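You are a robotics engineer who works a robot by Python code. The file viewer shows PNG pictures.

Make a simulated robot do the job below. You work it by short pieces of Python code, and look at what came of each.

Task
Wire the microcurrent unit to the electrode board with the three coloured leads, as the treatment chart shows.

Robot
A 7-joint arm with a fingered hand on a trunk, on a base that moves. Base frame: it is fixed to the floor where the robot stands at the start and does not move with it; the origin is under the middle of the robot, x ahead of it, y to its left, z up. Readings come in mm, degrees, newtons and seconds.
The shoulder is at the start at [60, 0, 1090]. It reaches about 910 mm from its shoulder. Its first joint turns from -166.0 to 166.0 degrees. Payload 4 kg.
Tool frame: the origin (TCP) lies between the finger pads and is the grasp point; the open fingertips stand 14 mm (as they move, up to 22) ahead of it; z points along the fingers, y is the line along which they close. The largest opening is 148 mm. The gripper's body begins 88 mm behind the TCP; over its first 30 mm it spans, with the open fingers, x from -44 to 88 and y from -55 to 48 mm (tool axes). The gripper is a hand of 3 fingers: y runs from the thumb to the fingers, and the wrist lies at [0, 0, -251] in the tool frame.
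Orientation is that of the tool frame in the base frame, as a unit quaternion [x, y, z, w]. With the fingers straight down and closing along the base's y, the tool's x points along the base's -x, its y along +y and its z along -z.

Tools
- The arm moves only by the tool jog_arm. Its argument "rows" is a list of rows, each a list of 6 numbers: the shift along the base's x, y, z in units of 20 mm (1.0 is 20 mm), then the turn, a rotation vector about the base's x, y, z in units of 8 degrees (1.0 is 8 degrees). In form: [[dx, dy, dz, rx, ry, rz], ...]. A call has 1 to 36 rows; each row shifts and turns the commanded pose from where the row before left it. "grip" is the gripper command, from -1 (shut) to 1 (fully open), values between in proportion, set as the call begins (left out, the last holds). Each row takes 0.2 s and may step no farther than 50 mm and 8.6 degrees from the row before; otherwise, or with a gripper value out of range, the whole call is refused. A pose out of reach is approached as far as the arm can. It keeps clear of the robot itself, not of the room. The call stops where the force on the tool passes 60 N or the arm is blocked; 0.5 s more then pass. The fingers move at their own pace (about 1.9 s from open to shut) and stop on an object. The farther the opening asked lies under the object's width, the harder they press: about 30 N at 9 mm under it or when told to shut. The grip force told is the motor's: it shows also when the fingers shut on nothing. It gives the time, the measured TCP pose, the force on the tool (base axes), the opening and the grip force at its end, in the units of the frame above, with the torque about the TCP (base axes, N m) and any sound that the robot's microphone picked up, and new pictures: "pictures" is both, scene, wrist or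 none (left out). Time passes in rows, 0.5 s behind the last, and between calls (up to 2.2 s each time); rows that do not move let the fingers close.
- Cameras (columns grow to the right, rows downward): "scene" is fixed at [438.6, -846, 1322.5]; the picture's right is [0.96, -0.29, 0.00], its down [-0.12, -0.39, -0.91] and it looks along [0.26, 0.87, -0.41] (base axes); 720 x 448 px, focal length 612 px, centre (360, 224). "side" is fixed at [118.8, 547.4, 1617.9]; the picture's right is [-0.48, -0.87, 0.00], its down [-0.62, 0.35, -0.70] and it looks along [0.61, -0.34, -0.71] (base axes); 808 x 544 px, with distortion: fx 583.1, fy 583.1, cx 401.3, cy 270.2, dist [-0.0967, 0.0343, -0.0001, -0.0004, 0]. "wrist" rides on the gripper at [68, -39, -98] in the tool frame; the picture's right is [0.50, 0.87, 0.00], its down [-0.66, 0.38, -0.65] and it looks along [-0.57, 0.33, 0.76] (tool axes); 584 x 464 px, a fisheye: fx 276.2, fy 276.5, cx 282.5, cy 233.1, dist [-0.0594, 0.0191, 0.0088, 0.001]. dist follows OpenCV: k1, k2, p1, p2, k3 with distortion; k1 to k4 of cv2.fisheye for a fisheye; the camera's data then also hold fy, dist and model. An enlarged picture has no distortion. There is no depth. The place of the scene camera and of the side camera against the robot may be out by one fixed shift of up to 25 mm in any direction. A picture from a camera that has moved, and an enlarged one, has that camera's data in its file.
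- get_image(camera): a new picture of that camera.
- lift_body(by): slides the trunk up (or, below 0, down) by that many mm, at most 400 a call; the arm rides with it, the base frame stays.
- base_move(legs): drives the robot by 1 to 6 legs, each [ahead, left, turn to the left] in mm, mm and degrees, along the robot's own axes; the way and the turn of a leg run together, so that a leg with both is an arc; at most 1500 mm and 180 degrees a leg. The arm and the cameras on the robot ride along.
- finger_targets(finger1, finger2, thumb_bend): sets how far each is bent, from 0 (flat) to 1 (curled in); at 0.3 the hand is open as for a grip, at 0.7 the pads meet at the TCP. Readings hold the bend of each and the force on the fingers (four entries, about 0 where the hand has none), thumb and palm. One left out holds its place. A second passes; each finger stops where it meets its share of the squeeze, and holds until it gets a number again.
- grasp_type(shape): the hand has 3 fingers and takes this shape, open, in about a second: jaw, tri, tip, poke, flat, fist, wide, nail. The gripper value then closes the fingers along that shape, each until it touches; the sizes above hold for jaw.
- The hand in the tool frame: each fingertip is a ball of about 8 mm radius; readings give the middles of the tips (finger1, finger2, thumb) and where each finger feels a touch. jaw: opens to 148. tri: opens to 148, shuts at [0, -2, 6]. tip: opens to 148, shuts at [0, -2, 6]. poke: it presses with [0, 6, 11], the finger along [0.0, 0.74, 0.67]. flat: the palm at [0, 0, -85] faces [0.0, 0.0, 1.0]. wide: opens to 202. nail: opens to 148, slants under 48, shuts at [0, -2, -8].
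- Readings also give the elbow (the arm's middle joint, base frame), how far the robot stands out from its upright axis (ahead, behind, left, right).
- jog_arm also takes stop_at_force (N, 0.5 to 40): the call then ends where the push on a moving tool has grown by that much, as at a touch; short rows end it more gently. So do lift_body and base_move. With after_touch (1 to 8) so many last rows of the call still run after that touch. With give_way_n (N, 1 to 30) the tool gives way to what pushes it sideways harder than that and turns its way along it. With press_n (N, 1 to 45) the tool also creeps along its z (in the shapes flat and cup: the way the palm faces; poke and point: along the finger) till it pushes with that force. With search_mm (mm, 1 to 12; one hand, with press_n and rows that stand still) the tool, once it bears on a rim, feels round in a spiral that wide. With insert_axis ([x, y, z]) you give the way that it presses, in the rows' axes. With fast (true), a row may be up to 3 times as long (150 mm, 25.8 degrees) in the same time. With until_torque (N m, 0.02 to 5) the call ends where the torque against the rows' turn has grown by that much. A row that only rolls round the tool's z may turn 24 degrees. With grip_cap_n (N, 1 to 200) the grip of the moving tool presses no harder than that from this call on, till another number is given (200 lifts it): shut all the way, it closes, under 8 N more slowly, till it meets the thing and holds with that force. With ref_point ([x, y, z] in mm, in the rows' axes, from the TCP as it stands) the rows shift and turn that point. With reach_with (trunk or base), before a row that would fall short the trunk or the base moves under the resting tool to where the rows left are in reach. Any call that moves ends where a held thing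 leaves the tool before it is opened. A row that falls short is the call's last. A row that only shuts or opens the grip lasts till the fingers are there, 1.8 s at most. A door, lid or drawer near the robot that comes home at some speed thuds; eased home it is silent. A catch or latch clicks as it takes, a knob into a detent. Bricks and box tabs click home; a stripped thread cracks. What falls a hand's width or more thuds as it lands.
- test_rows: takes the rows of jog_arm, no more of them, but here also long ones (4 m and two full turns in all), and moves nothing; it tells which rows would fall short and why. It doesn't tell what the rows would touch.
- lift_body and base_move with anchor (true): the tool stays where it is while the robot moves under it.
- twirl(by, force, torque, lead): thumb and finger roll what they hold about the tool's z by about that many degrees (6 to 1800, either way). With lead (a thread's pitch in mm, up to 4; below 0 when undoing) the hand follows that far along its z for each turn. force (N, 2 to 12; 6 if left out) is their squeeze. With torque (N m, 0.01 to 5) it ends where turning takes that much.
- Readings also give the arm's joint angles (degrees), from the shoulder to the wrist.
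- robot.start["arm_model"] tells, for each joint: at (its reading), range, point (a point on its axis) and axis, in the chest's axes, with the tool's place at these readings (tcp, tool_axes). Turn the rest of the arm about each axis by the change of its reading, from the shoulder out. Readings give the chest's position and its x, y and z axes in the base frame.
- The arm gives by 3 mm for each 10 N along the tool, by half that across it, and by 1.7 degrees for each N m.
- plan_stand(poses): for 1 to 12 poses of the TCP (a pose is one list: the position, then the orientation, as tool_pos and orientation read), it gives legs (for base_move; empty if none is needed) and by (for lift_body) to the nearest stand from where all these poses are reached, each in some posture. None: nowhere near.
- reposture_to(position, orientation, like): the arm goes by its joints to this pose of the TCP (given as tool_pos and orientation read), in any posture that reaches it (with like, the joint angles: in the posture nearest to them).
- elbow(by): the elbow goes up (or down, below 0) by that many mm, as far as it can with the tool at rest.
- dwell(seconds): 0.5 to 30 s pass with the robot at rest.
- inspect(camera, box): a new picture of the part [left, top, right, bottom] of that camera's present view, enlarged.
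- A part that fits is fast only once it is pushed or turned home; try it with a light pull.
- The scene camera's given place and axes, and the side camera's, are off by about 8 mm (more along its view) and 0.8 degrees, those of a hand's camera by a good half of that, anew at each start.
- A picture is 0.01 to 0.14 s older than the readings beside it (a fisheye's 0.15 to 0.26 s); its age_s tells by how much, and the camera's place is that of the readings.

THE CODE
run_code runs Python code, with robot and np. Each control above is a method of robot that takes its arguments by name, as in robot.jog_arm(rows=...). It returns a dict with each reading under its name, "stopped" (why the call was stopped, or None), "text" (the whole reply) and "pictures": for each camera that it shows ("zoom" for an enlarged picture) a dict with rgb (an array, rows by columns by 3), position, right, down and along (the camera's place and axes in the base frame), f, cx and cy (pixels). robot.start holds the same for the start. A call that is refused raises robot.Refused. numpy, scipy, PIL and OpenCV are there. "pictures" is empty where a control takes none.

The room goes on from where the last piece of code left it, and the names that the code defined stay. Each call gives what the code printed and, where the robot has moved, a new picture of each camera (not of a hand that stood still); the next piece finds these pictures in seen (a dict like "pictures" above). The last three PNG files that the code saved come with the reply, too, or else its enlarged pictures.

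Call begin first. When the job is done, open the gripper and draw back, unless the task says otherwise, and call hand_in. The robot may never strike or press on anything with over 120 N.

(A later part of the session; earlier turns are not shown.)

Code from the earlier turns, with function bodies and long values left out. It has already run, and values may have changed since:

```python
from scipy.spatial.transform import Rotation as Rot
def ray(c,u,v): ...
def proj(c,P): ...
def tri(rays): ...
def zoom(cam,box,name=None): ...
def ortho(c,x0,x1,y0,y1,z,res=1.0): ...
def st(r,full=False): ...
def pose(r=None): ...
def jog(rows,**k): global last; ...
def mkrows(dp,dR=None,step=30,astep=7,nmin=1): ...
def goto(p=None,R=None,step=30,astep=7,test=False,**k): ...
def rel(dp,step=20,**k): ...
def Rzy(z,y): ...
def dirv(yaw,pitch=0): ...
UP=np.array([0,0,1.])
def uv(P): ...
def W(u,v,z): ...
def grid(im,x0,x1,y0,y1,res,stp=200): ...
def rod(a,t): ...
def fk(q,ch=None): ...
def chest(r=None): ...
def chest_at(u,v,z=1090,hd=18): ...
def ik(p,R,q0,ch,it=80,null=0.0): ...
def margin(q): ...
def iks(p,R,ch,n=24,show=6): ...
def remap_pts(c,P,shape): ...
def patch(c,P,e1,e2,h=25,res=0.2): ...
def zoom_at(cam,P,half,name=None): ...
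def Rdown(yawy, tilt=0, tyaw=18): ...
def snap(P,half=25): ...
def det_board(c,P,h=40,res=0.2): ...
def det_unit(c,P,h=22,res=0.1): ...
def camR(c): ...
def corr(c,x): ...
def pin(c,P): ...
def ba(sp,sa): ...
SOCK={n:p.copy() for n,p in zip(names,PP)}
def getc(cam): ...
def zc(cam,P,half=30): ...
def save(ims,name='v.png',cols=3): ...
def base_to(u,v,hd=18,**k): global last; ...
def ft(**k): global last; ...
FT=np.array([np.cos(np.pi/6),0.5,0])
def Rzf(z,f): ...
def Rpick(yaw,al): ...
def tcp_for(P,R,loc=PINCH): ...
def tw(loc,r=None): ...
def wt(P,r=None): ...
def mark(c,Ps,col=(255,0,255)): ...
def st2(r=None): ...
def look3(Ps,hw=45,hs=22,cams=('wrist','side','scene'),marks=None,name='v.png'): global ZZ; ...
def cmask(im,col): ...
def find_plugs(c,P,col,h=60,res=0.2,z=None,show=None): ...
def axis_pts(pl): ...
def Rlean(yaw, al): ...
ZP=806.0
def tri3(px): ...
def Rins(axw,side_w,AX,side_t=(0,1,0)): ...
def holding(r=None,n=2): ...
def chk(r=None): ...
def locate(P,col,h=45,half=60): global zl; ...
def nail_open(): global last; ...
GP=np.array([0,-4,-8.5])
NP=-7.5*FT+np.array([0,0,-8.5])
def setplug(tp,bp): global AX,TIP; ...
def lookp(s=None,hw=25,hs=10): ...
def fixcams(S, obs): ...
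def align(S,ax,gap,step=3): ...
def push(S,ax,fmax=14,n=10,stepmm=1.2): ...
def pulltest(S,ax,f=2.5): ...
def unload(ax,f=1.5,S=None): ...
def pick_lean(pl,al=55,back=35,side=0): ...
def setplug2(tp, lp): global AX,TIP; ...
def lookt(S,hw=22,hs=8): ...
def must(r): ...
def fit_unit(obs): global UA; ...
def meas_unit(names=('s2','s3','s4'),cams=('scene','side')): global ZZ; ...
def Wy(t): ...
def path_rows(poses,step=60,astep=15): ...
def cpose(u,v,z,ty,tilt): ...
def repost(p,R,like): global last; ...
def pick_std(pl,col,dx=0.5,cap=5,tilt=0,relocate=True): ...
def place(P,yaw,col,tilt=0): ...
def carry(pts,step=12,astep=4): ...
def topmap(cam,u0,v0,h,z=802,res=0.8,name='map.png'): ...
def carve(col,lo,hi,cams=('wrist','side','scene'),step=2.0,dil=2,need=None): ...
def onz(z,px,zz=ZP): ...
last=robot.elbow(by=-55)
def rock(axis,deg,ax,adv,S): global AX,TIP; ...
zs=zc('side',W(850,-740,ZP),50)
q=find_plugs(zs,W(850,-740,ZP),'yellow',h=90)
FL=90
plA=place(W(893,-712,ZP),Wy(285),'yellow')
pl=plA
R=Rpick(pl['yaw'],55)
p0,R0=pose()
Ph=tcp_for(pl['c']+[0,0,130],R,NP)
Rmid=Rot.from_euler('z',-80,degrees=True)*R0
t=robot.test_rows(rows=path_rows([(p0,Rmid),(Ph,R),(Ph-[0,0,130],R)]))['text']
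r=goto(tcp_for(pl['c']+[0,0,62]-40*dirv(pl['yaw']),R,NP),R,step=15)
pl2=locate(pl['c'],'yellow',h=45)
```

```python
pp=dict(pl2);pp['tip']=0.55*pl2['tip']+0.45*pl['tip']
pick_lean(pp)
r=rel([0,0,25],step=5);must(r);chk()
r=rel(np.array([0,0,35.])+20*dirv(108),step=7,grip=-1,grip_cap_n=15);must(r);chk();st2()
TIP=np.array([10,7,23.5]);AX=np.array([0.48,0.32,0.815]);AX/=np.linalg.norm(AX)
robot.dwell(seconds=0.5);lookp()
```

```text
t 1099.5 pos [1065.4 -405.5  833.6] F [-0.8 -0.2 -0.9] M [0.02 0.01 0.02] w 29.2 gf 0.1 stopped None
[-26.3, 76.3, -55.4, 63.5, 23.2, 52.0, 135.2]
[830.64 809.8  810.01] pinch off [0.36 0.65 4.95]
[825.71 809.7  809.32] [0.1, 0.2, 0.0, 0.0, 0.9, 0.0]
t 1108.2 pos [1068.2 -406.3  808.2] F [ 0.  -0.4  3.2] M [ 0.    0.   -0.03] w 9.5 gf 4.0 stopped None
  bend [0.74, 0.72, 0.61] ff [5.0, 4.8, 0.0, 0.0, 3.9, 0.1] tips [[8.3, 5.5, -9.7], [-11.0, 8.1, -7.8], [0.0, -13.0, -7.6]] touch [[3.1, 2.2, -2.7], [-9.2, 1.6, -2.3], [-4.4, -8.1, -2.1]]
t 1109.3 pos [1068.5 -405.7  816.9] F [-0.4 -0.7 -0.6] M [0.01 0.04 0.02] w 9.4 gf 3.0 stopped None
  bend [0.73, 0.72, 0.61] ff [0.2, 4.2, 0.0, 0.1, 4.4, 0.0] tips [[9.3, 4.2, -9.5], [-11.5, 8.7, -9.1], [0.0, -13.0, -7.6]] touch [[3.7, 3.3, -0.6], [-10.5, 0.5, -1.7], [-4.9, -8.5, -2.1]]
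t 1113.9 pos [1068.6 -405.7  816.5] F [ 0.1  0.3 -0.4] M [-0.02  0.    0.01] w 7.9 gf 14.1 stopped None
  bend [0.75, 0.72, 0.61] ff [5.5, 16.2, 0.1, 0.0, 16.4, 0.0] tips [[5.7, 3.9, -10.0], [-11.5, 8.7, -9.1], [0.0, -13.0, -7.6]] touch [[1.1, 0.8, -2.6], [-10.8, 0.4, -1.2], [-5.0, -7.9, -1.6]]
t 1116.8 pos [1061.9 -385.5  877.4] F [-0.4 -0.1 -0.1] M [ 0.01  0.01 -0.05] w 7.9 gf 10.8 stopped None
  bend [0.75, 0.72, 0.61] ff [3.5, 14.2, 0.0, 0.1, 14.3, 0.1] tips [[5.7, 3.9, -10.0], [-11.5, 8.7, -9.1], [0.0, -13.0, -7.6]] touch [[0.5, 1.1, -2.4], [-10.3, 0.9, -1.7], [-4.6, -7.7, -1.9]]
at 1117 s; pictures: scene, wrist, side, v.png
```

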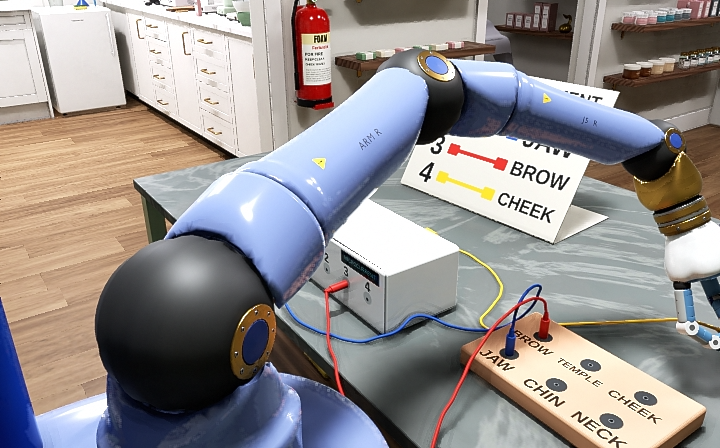

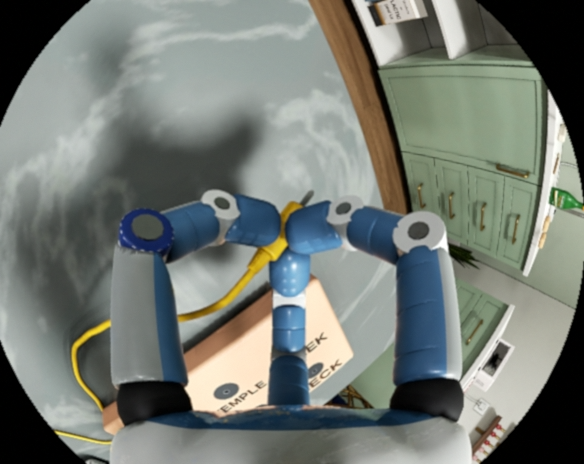

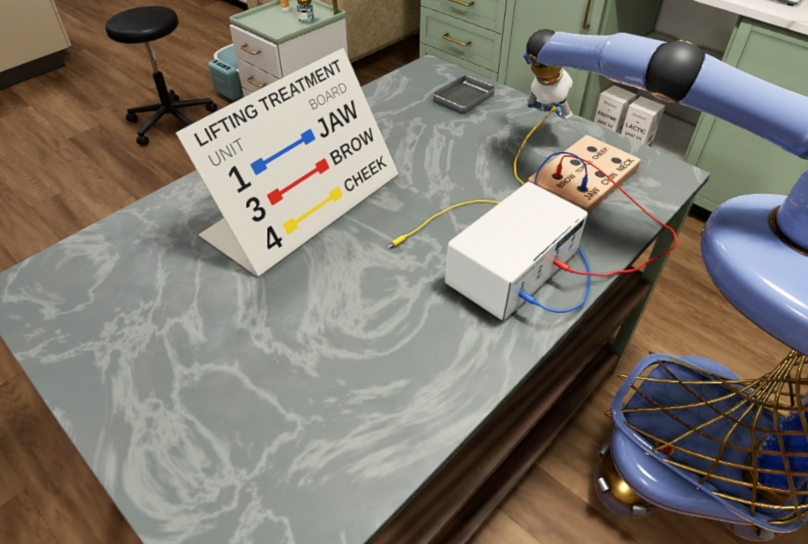

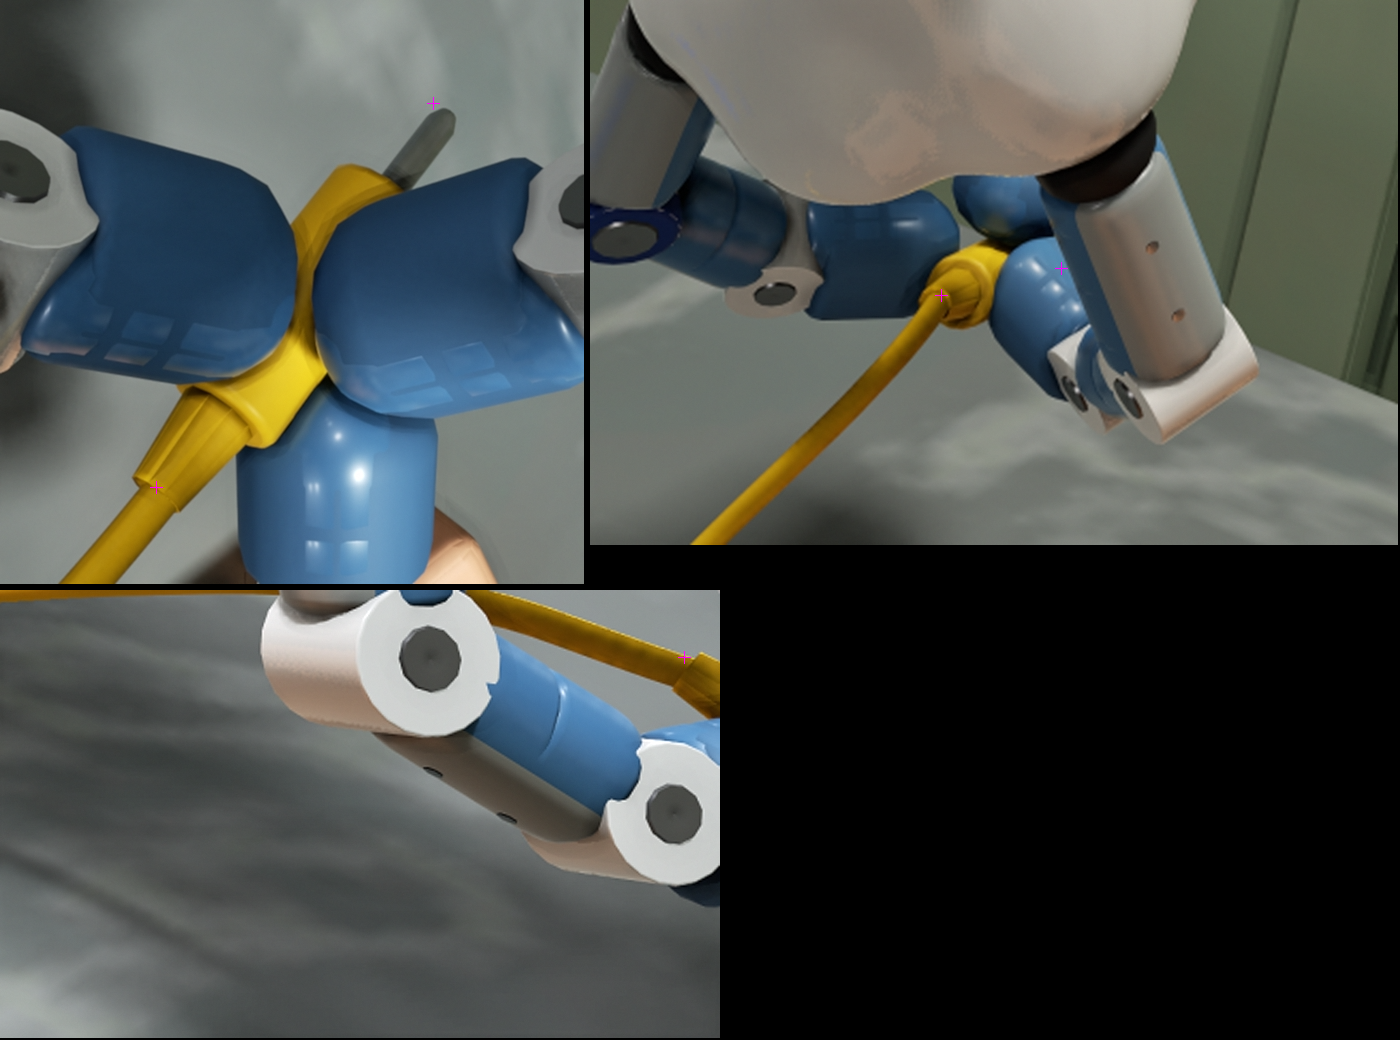

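```python
S=SOCK['cheek'];HD=85;Rb=Rins(-UP,dirv(Wy(HD)),AX,-FT)
wp=[(tcp_for(W(860,-690,875),Rb,TIP),Rb),(tcp_for(S+[0,0,30],Rb,TIP),Rb),(tcp_for(S+[0,0,16],Rb,TIP),Rb)]
t=robot.test_rows(rows=path_rows(wp+[(tcp_for(S-[0,0,14],Rb,TIP),Rb)]))['text'];print(t);assert 'every row' in t
for p,R in wp:
    r=goto(p,R,step=7,astep=3.5);must(r);chk();print(r['joint angles'],r['finger forces'],r['contact_force'])
robot.dwell(seconds=0.5);lookt(S)
```

```text
every row is in reach
fingertips at the last pose, as now bent (base frame): [[932.0, -411.0, 848.0], [917.0, -401.0, 854.0], [941.0, -397.0, 855.0]]
[13.6, 62.6, -23.4, 56.8, 55.1, 82.2, 111.9] [5.0, 13.6, 0.0, 0.0, 11.9, 0.1] [-1.0, 0.5, -0.8]
[8.7, 47.9, -24.7, 90.6, 55.6, 71.1, 96.6] [3.6, 13.6, 0.0, 0.0, 12.4, 0.1] [0.6, 0.0, -0.7]
[9.1, 49.2, -24.1, 91.1, 56.3, 69.9, 95.2] [3.8, 13.4, 0.1, 0.1, 12.0, 0.0] [1.0, -0.2, -0.4]
at 1127 s; pictures: scene, wrist, side, v.png
```

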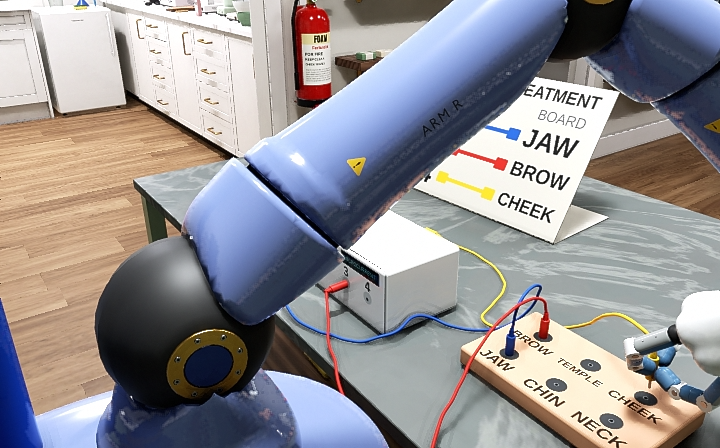

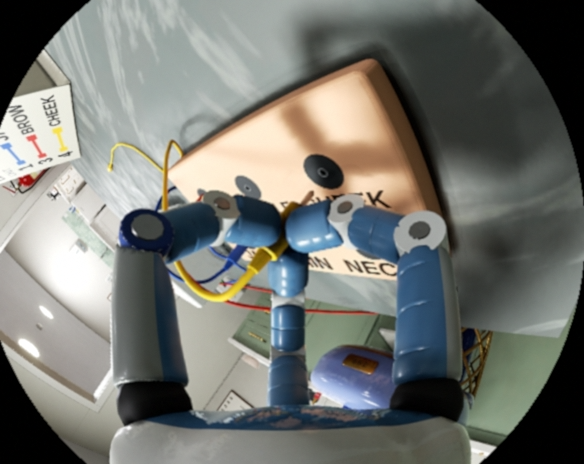

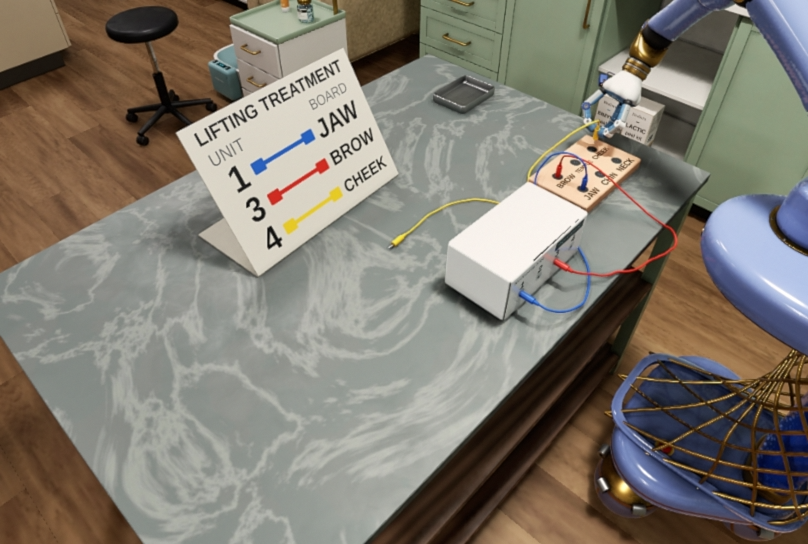

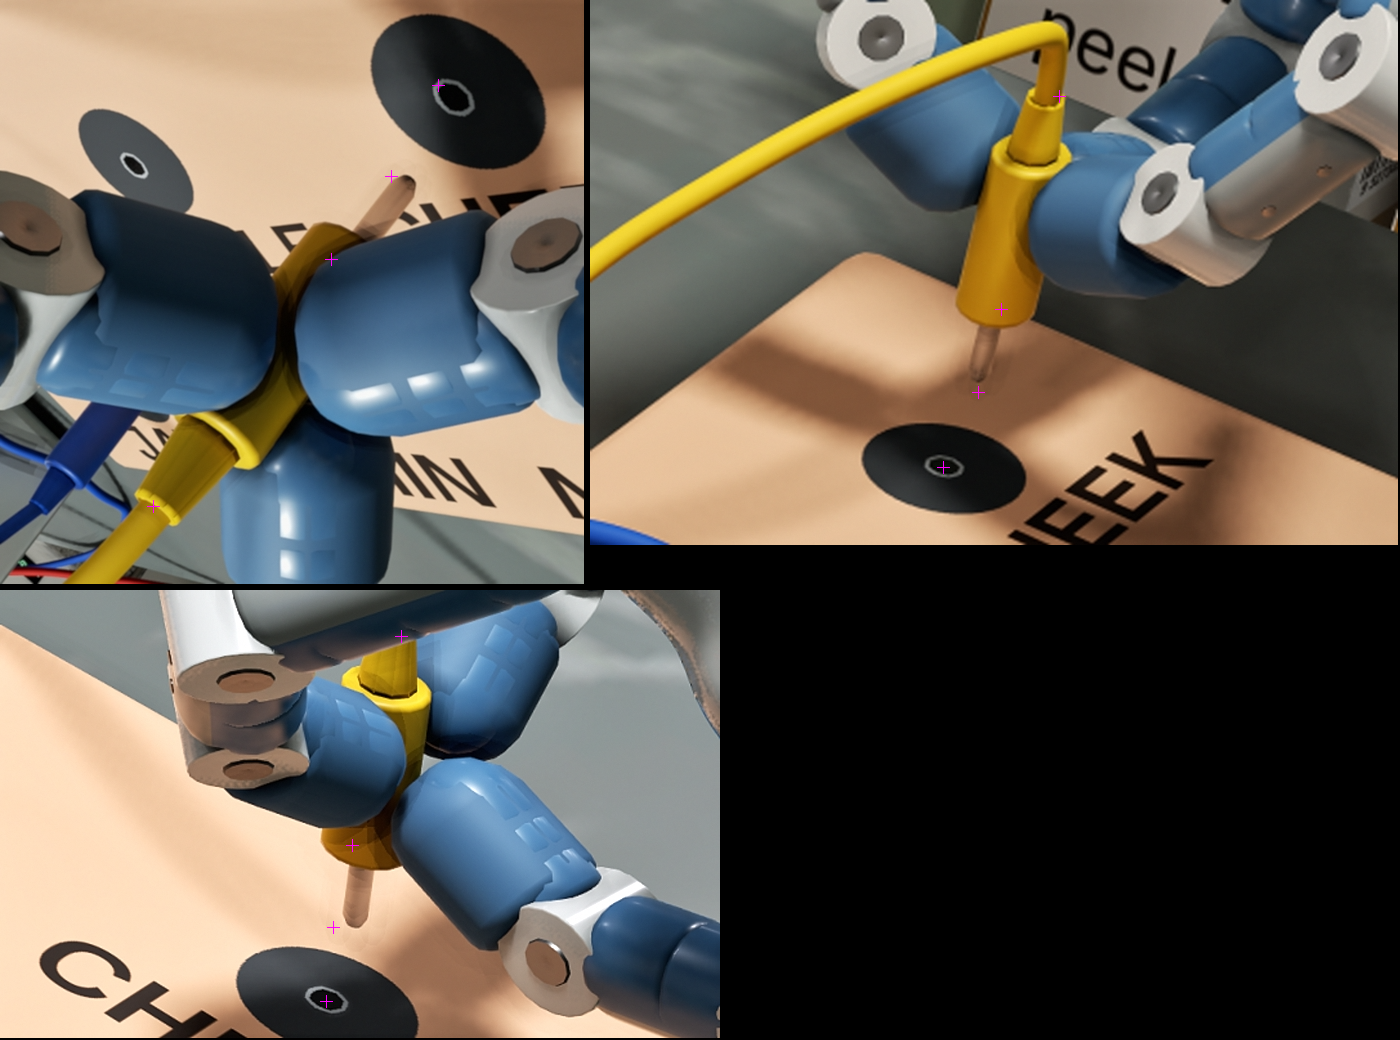

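```python
fixcams(S,[(453,97),(944,466),(327,999)])
setplug([(411,178),(979,381),(354,928)],[(157,506),(1046,100),None])
r=align(S,-UP,4);must(r);chk()
robot.dwell(seconds=0.5);lookt(S)
```

```text
shift [ 1.66  1.79 -0.11]
  shift [ 0.02  0.16 -0.18]
  shift [-0.22 -0.08 -0.29]
err [0.18 0.12 0.09] [0.06 0.06] len 51.81684287640017
TIP [12.23  6.26 22.27] AX [53.98 33.93 77.04] alpha 39.60934102346159 side 1.3729023923906662 world axis [  2.6   -7.5  -99.68]
  along -27.5 s 1.6 n 15.6
  along -36.3 s 13.4 n 4.4
  along -36.2 s -9.7 n 3.4
turn 4.6 tip off [-0.33 -2.02 11.17]
at 1128 s; pictures: scene, wrist, side, v.png
```

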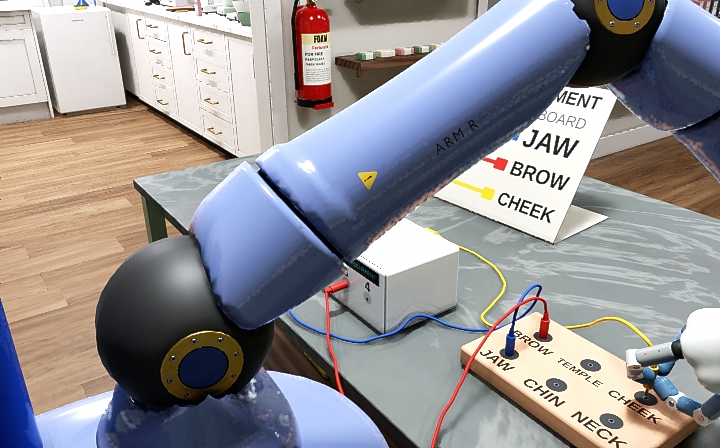

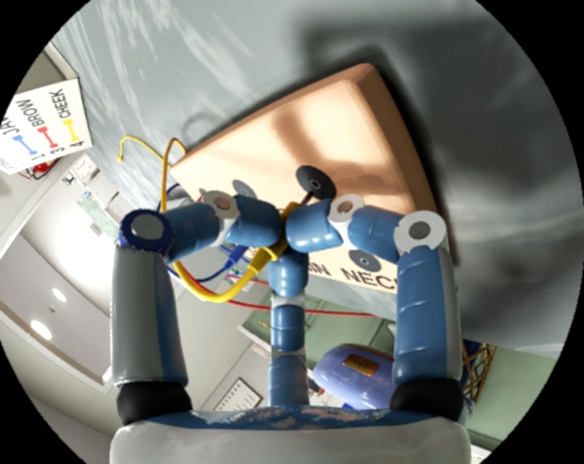

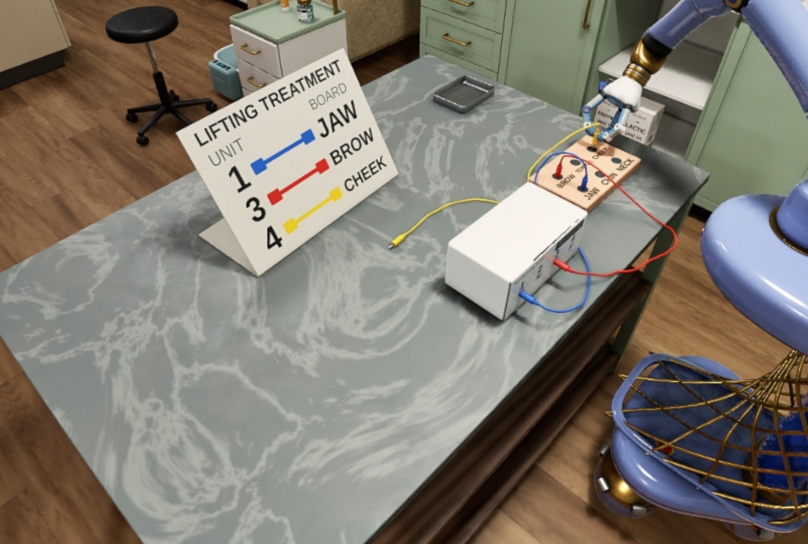

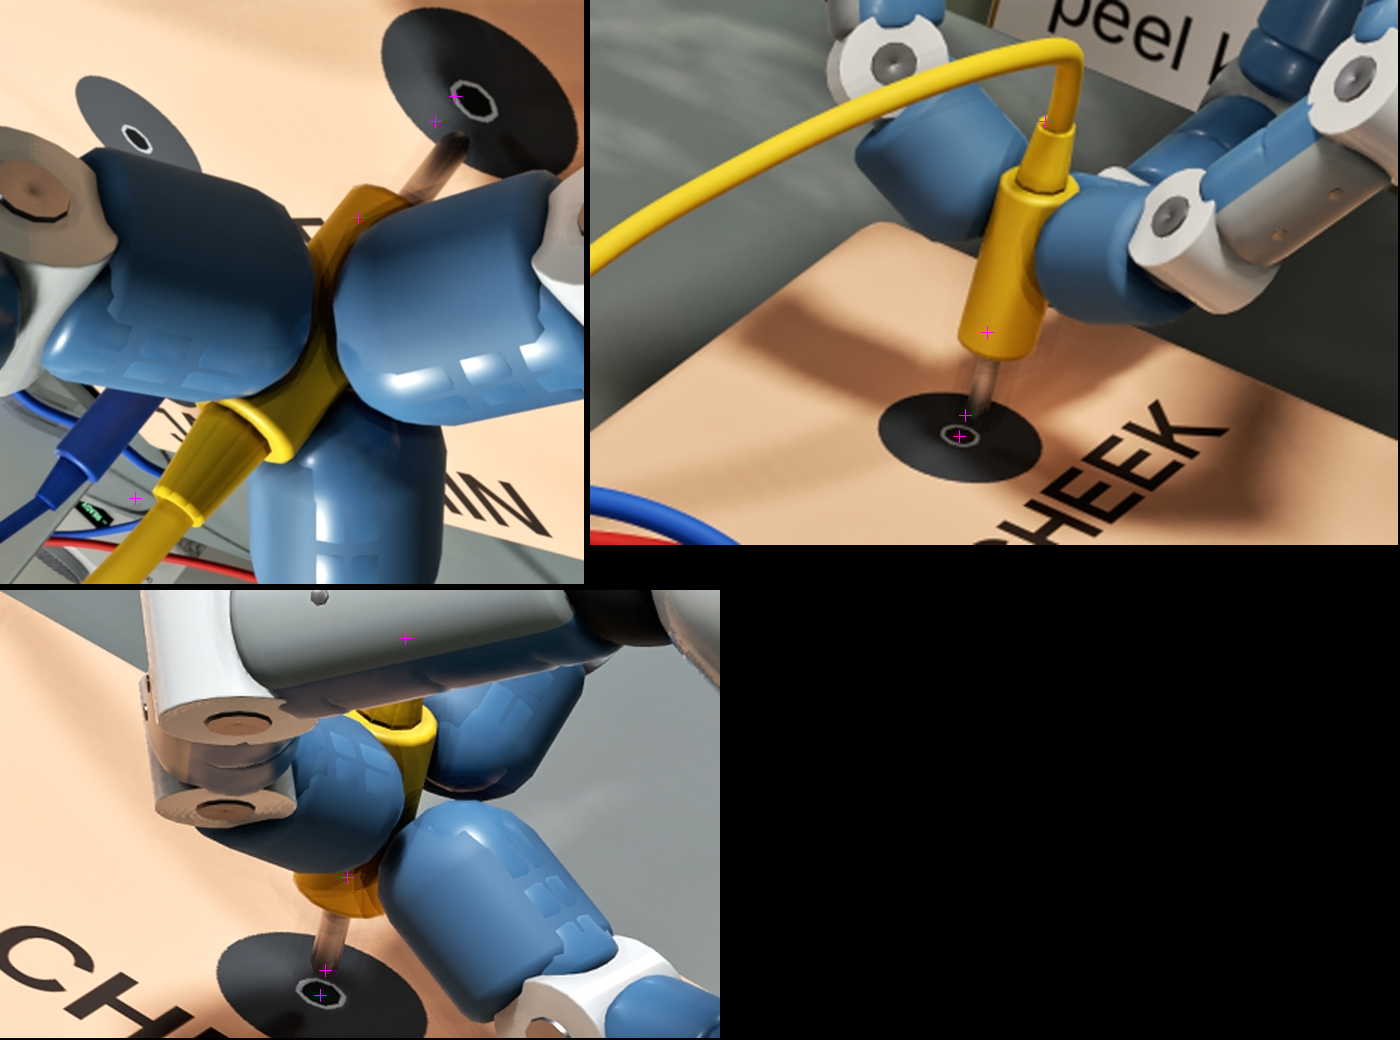

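```python
fixcams(S,[(474,101),(960,435),(321,993)])
setplug([(464,135),(976,416),(323,972)],[(178,510),(1058,126),None])
r=align(S,-UP,2.5,step=1.5);must(r);chk()
robot.dwell(seconds=0.5);print(tw(TIP)-S)
look3(np.array([S,S+[0,0,22]]),hw=22,hs=7,marks=np.array([S,tw(TIP)]))
```

```text
shift [1.01 1.79 0.67]
  shift [ 0.01  0.17 -0.2 ]
  shift [-0.14 -0.11 -0.25]
err [0.13 0.13 0.21] [0.03 0.03] len 51.63647757326934
TIP [11.93  7.6  21.84] AX [53.62 33.23 77.59] alpha 39.11303054591836 side 1.1285910522341922 world axis [ -0.11   1.12 -99.99]
  along -27.6 s 0.1 n 14.8
  along -36.3 s 11.9 n 3.4
  along -36.1 s -11.2 n 2.5
turn 0.6 tip off [-1.26 -0.76  1.6 ]
[ 0.21 -1.33  2.47]
at 1130 s; pictures: scene, wrist, side, v.png
```

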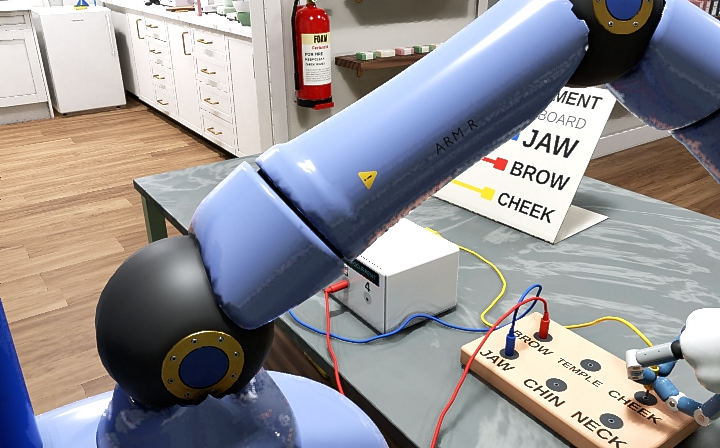

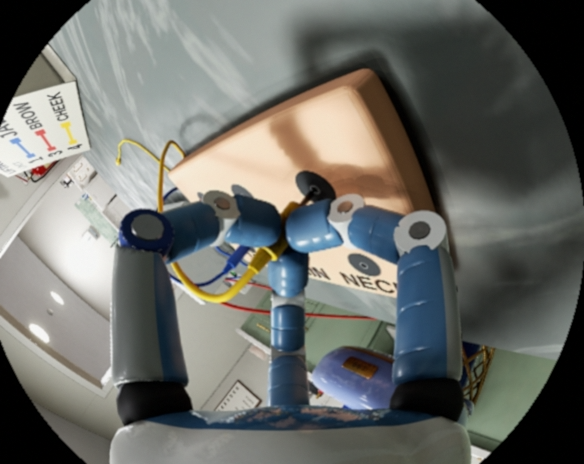

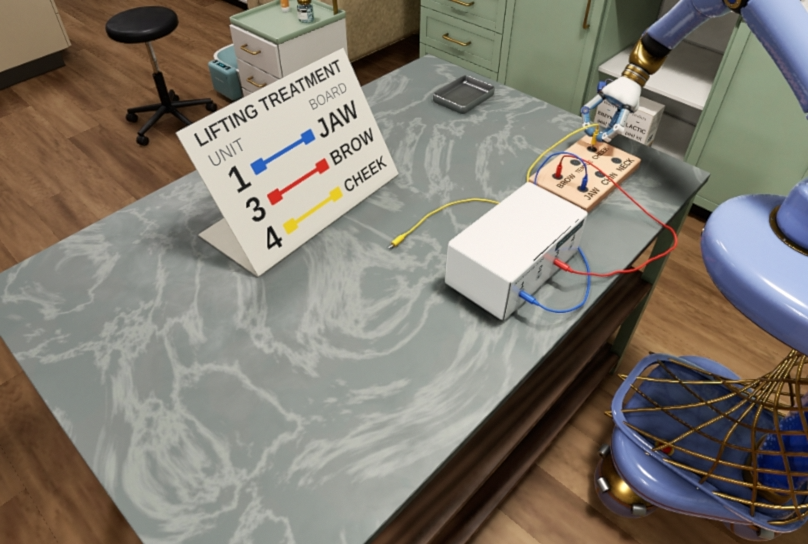

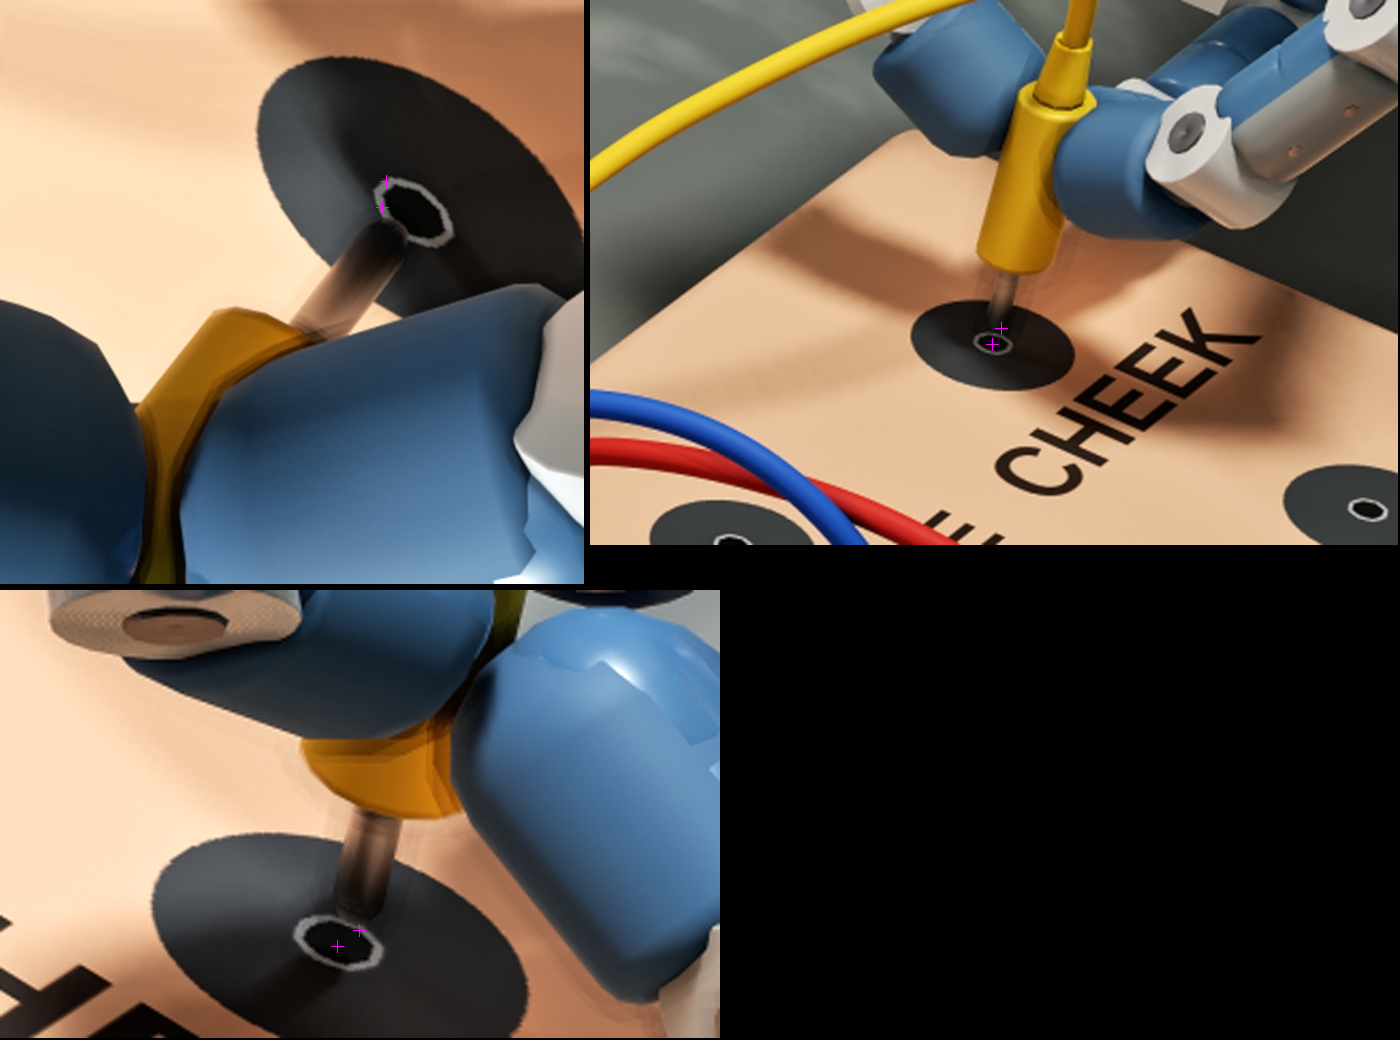

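```python
fixcams(S,[(414,212),(993,343),(339,942)])
t,e=tri3([(402,226),(996,330),(354,923)]);print(t-S,e)
TIP=wt(t);lat=(S-t)*[1,1,0]
r=jog([list(lat/40)+[0,0,0]]*2+[[0]*6]);print(tw(TIP)-S)
for k in range(8):
    push(S,-UP,fmax=5,n=1,stepmm=1.2)
    if (S-tw(TIP))[2]>4.3 or last.get('mean force')[2]>4: break
assert last.get('mean force')[2]<4.5
axr=dirv(Wy(HD)+90)
for k in range(4):
    r=rock(axr,3,-UP,0.9,S)
    if np.array(r.get('mean force',r['contact_force']))[2]>7.5 or r['stopped']: break
st2()
look3(np.array([S,S+[0,0,30],S+30*dirv(Wy(HD+180))]),hw=22,hs=7,marks=np.array([S,S+[0,0,30]]))
```

```text
shift [ 1.99  1.85 -0.41]
  shift [ 0.06  0.19 -0.17]
  shift [-0.17 -0.07 -0.23]
[ 0.54 -0.44  1.92] [0.05 0.05 0.03]
[-0.86  1.76  2.62]
depth -1.5 Fax 0.2 F [-0.18 -0.38  0.17] ff [3.8, 13.4, 0.0, 0.0, 12.0, 0.0] t1 [1.3, 1.5, -1.6] None []
depth -1.2 Fax 0.1 F [-0.19 -0.11  0.05] ff [3.7, 13.4, 0.0, 0.0, 12.1, 0.0] t1 [2.7, 1.1, -2.3] None []
depth -0.1 Fax -0.3 F [ 0.27 -0.03 -0.31] ff [3.8, 13.5, 0.1, 0.0, 12.0, 0.0] t1 [1.9, 2.0, -1.8] None []
depth 0.2 Fax -0.0 F [ 0.4  -0.11 -0.02] ff [3.9, 13.5, 0.1, 0.0, 12.1, 0.1] t1 [1.9, 2.0, -2.5] None []
depth 1.7 Fax 0.8 F [-0.33 -0.16  0.82] ff [4.3, 13.6, 0.1, 0.1, 12.4, 0.1] t1 [2.3, 2.8, -2.4] None []
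depth 3.6 Fax 1.6 F [-0.35 -0.37  1.63] ff [4.1, 12.8, 0.1, 0.0, 12.2, 0.0] t1 [1.9, 1.7, -2.1] None []
depth 4.1 Fax 2.9 F [-0.26 -0.2   2.92] ff [6.3, 16.2, 0.0, 0.0, 16.5, 0.0] t1 [2.1, 2.0, -2.1] None []
depth 7.1 Fax 3.0 F [ 0.22 -0.1   3.02] ff [7.5, 16.4, 0.0, 0.0, 16.2, 0.1] t1 [2.0, 0.6, -3.5] None []
depth 8.0 F [-0.79 -0.24  1.84] ff [4.6, 14.9, 0.1, 0.0, 13.6, 0.0] None []
depth 8.9 F [-0.67  1.37  2.  ] ff [4.6, 18.0, 0.0, 0.0, 18.0, 0.0] None []
depth 9.8 F [-1.5   1.65  4.38] ff [5.2, 19.5, 0.1, 0.0, 19.2, 0.0] None []
depth 10.7 F [-2.12  1.72  4.45] ff [3.2, 20.6, 0.0, 0.1, 19.2, 0.1] None []
t 1142.2 pos [ 929.4 -398.7  850.1] F [-1.7  2.5  3.8] M [ 0.11  0.03 -0.03] w 7.6 gf 14.9 stopped None
  bend [0.75, 0.72, 0.61] ff [3.2, 20.6, 0.0, 0.1, 19.2, 0.1] tips [[5.9, 3.7, -9.1], [-13.1, 6.0, -7.6], [-0.1, -11.8, -8.5]] touch [[0.6, 0.7, -1.7], [-9.4, 1.4, -3.5], [-3.9, -7.8, -5.6]]
at 1142 s; pictures: scene, wrist, side, v.png
```

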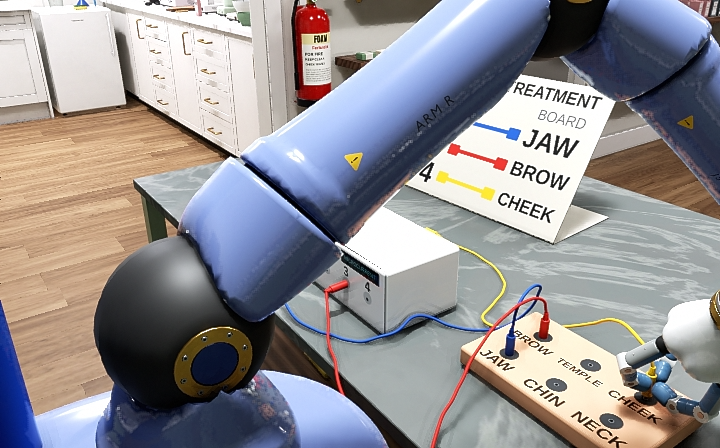

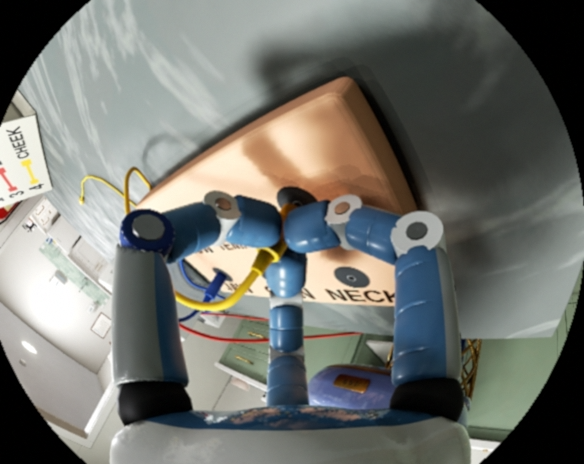

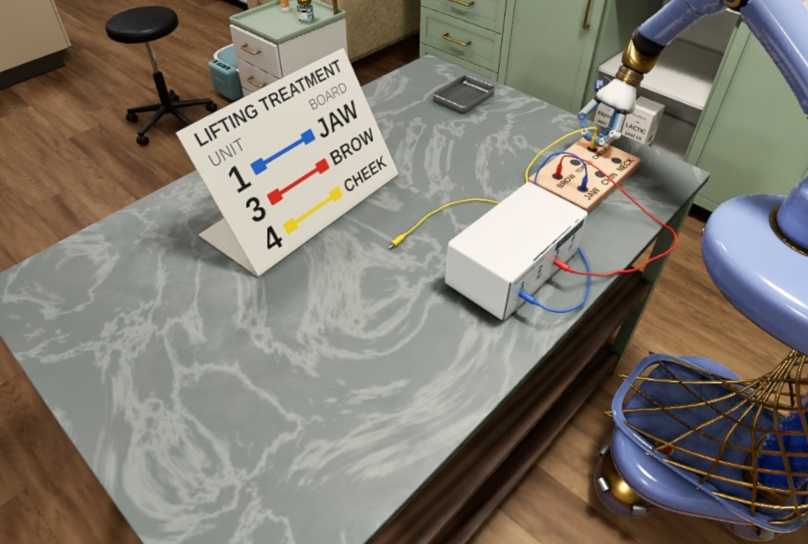

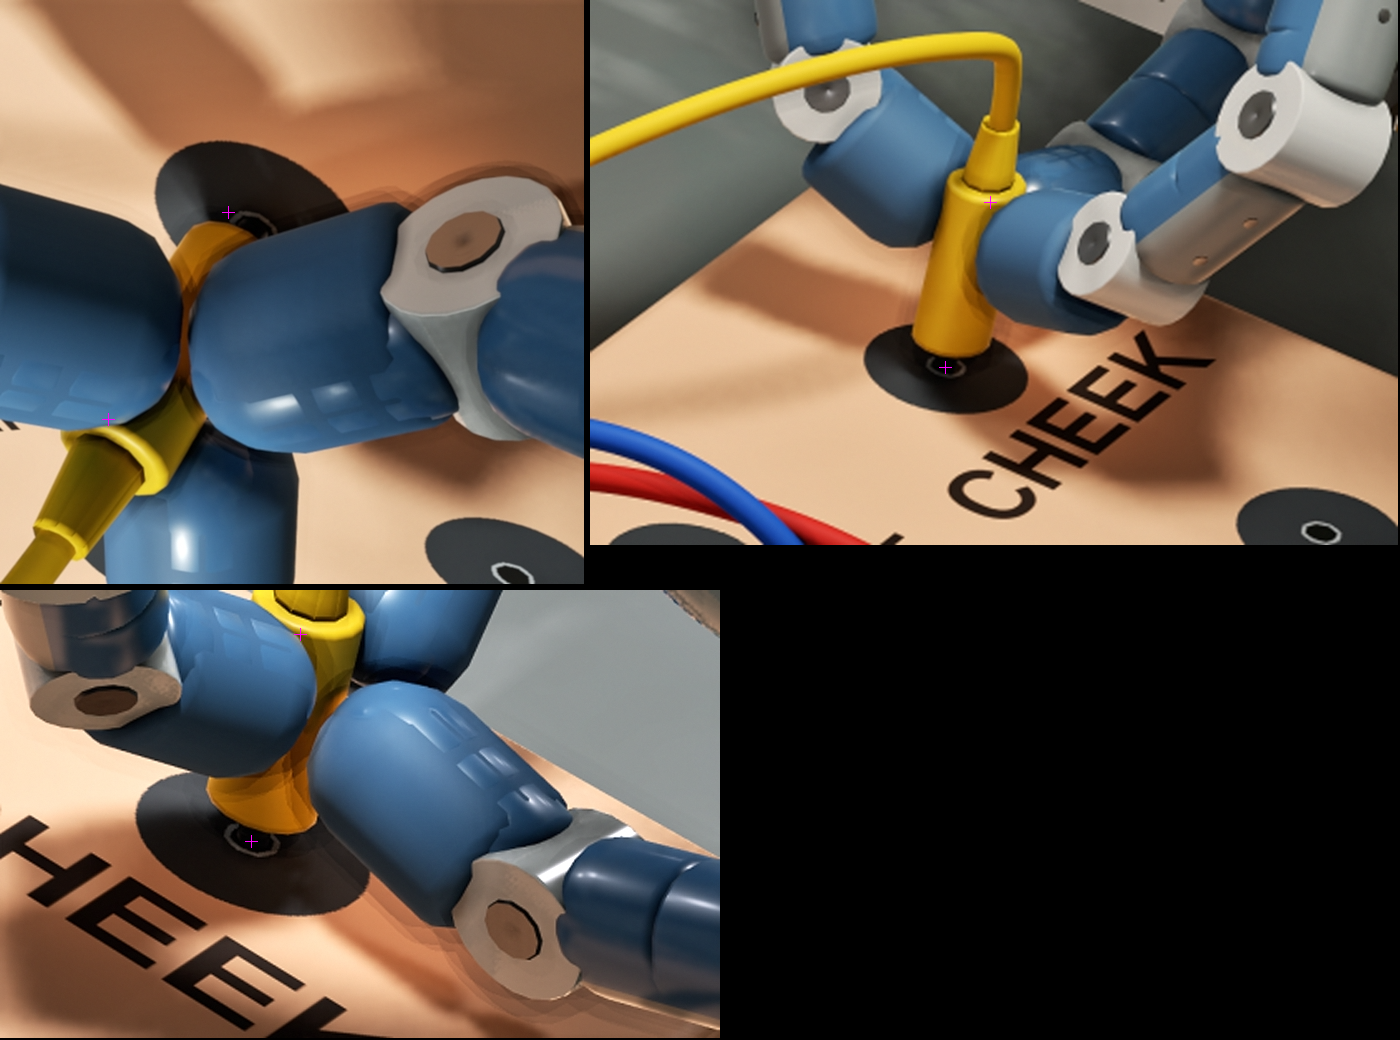

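```python
def relax(ax,gain=0.17):
    F=np.array(last.get('mean force',last['contact_force']));lat=F-(F@ax)*np.array(ax)
    r=jog([list(lat*gain/20)+[0,0,0]]+[[0]*6]*2);print('relax',r.get('mean force'),[l for l in r['text'].split('\n') if 'heard' in l]);return r
relax(UP)
for k in range(2):
    r=rock(axr,3,-UP,0.5,S);relax(UP)
r=jog([[0]*6]*4,grip=-1,grip_cap_n=20);st2()
push(S,-UP,fmax=13.5,n=9,stepmm=1.0)
look3(np.array([S,S+[0,0,30],S+30*dirv(Wy(HD+180))]),hw=22,hs=7,marks=np.array([S,S+[0,0,30]]))
```

```text
relax [-1.42, 1.54, 4.07] []
depth 11.2 F [-1.5   2.43  4.27] ff [2.7, 19.9, 0.0, 0.0, 18.7, 0.0] None []
relax [-0.67, 2.94, 3.9] []
depth 11.7 F [-2.39  2.27  4.93] ff [1.3, 20.6, 0.0, 0.1, 18.3, 0.0] None []
relax [-1.47, 2.38, 5.96] []
t 1147.1 pos [ 930.4 -399.1  848.7] F [-0.8  2.5  5.3] M [0.05 0.05 0.04] w 8.3 gf 19.7 stopped None
  bend [0.75, 0.72, 0.61] ff [6.0, 24.1, 0.0, 0.0, 22.5, 0.1] tips [[5.5, 3.8, -9.1], [-12.1, 7.5, -8.8], [-0.1, -11.8, -8.5]] touch [[1.7, 1.2, -2.3], [-10.1, 0.9, -4.6], [-4.2, -7.4, -6.6]]
depth 12.0 Fax 6.3 F [-0.58  2.03  6.26] ff [6.0, 23.9, 0.0, 0.0, 22.8, 0.0] t1 [1.1, 0.9, -1.3] None []
depth 12.1 Fax 8.2 F [-0.18  1.92  8.17] ff [5.9, 23.6, 0.1, 0.0, 22.6, 0.0] t1 [0.6, 0.5, -1.8] None []
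depth 13.8 Fax 11.5 F [ 0.15  2.81 11.54] ff [6.1, 24.5, 0.1, 0.0, 23.9, 0.1] t1 [1.3, 0.9, -2.4] None []
depth 14.4 Fax 12.5 F [-0.1   3.13 12.52] ff [5.3, 25.0, 0.0, 0.0, 24.4, 0.0] t1 [0.5, 0.0, -1.7] None []
depth 14.5 Fax 12.0 F [-0.3   3.03 12.04] ff [5.5, 24.9, 0.0, 0.1, 24.4, 0.1] t1 [1.4, 1.1, -2.2] None []
depth 14.2 Fax 12.9 F [-0.36  2.98 12.92] ff [5.2, 25.1, 0.0, 0.0, 24.6, 0.0] t1 [0.9, 0.7, -2.6] None []
depth 16.0 Fax 10.3 F [-0.95  1.7  10.33] ff [5.7, 25.2, 0.1, 0.1, 23.6, 0.0] t1 [0.9, 1.2, -2.2] None []
depth 17.7 Fax 9.6 F [-1.45  1.24  9.58] ff [6.3, 24.7, 0.0, 0.0, 23.0, 0.1] t1 [1.2, 1.0, -1.6] None ['heard: snap']
at 1155 s; pictures: scene, wrist, side, v.png
```

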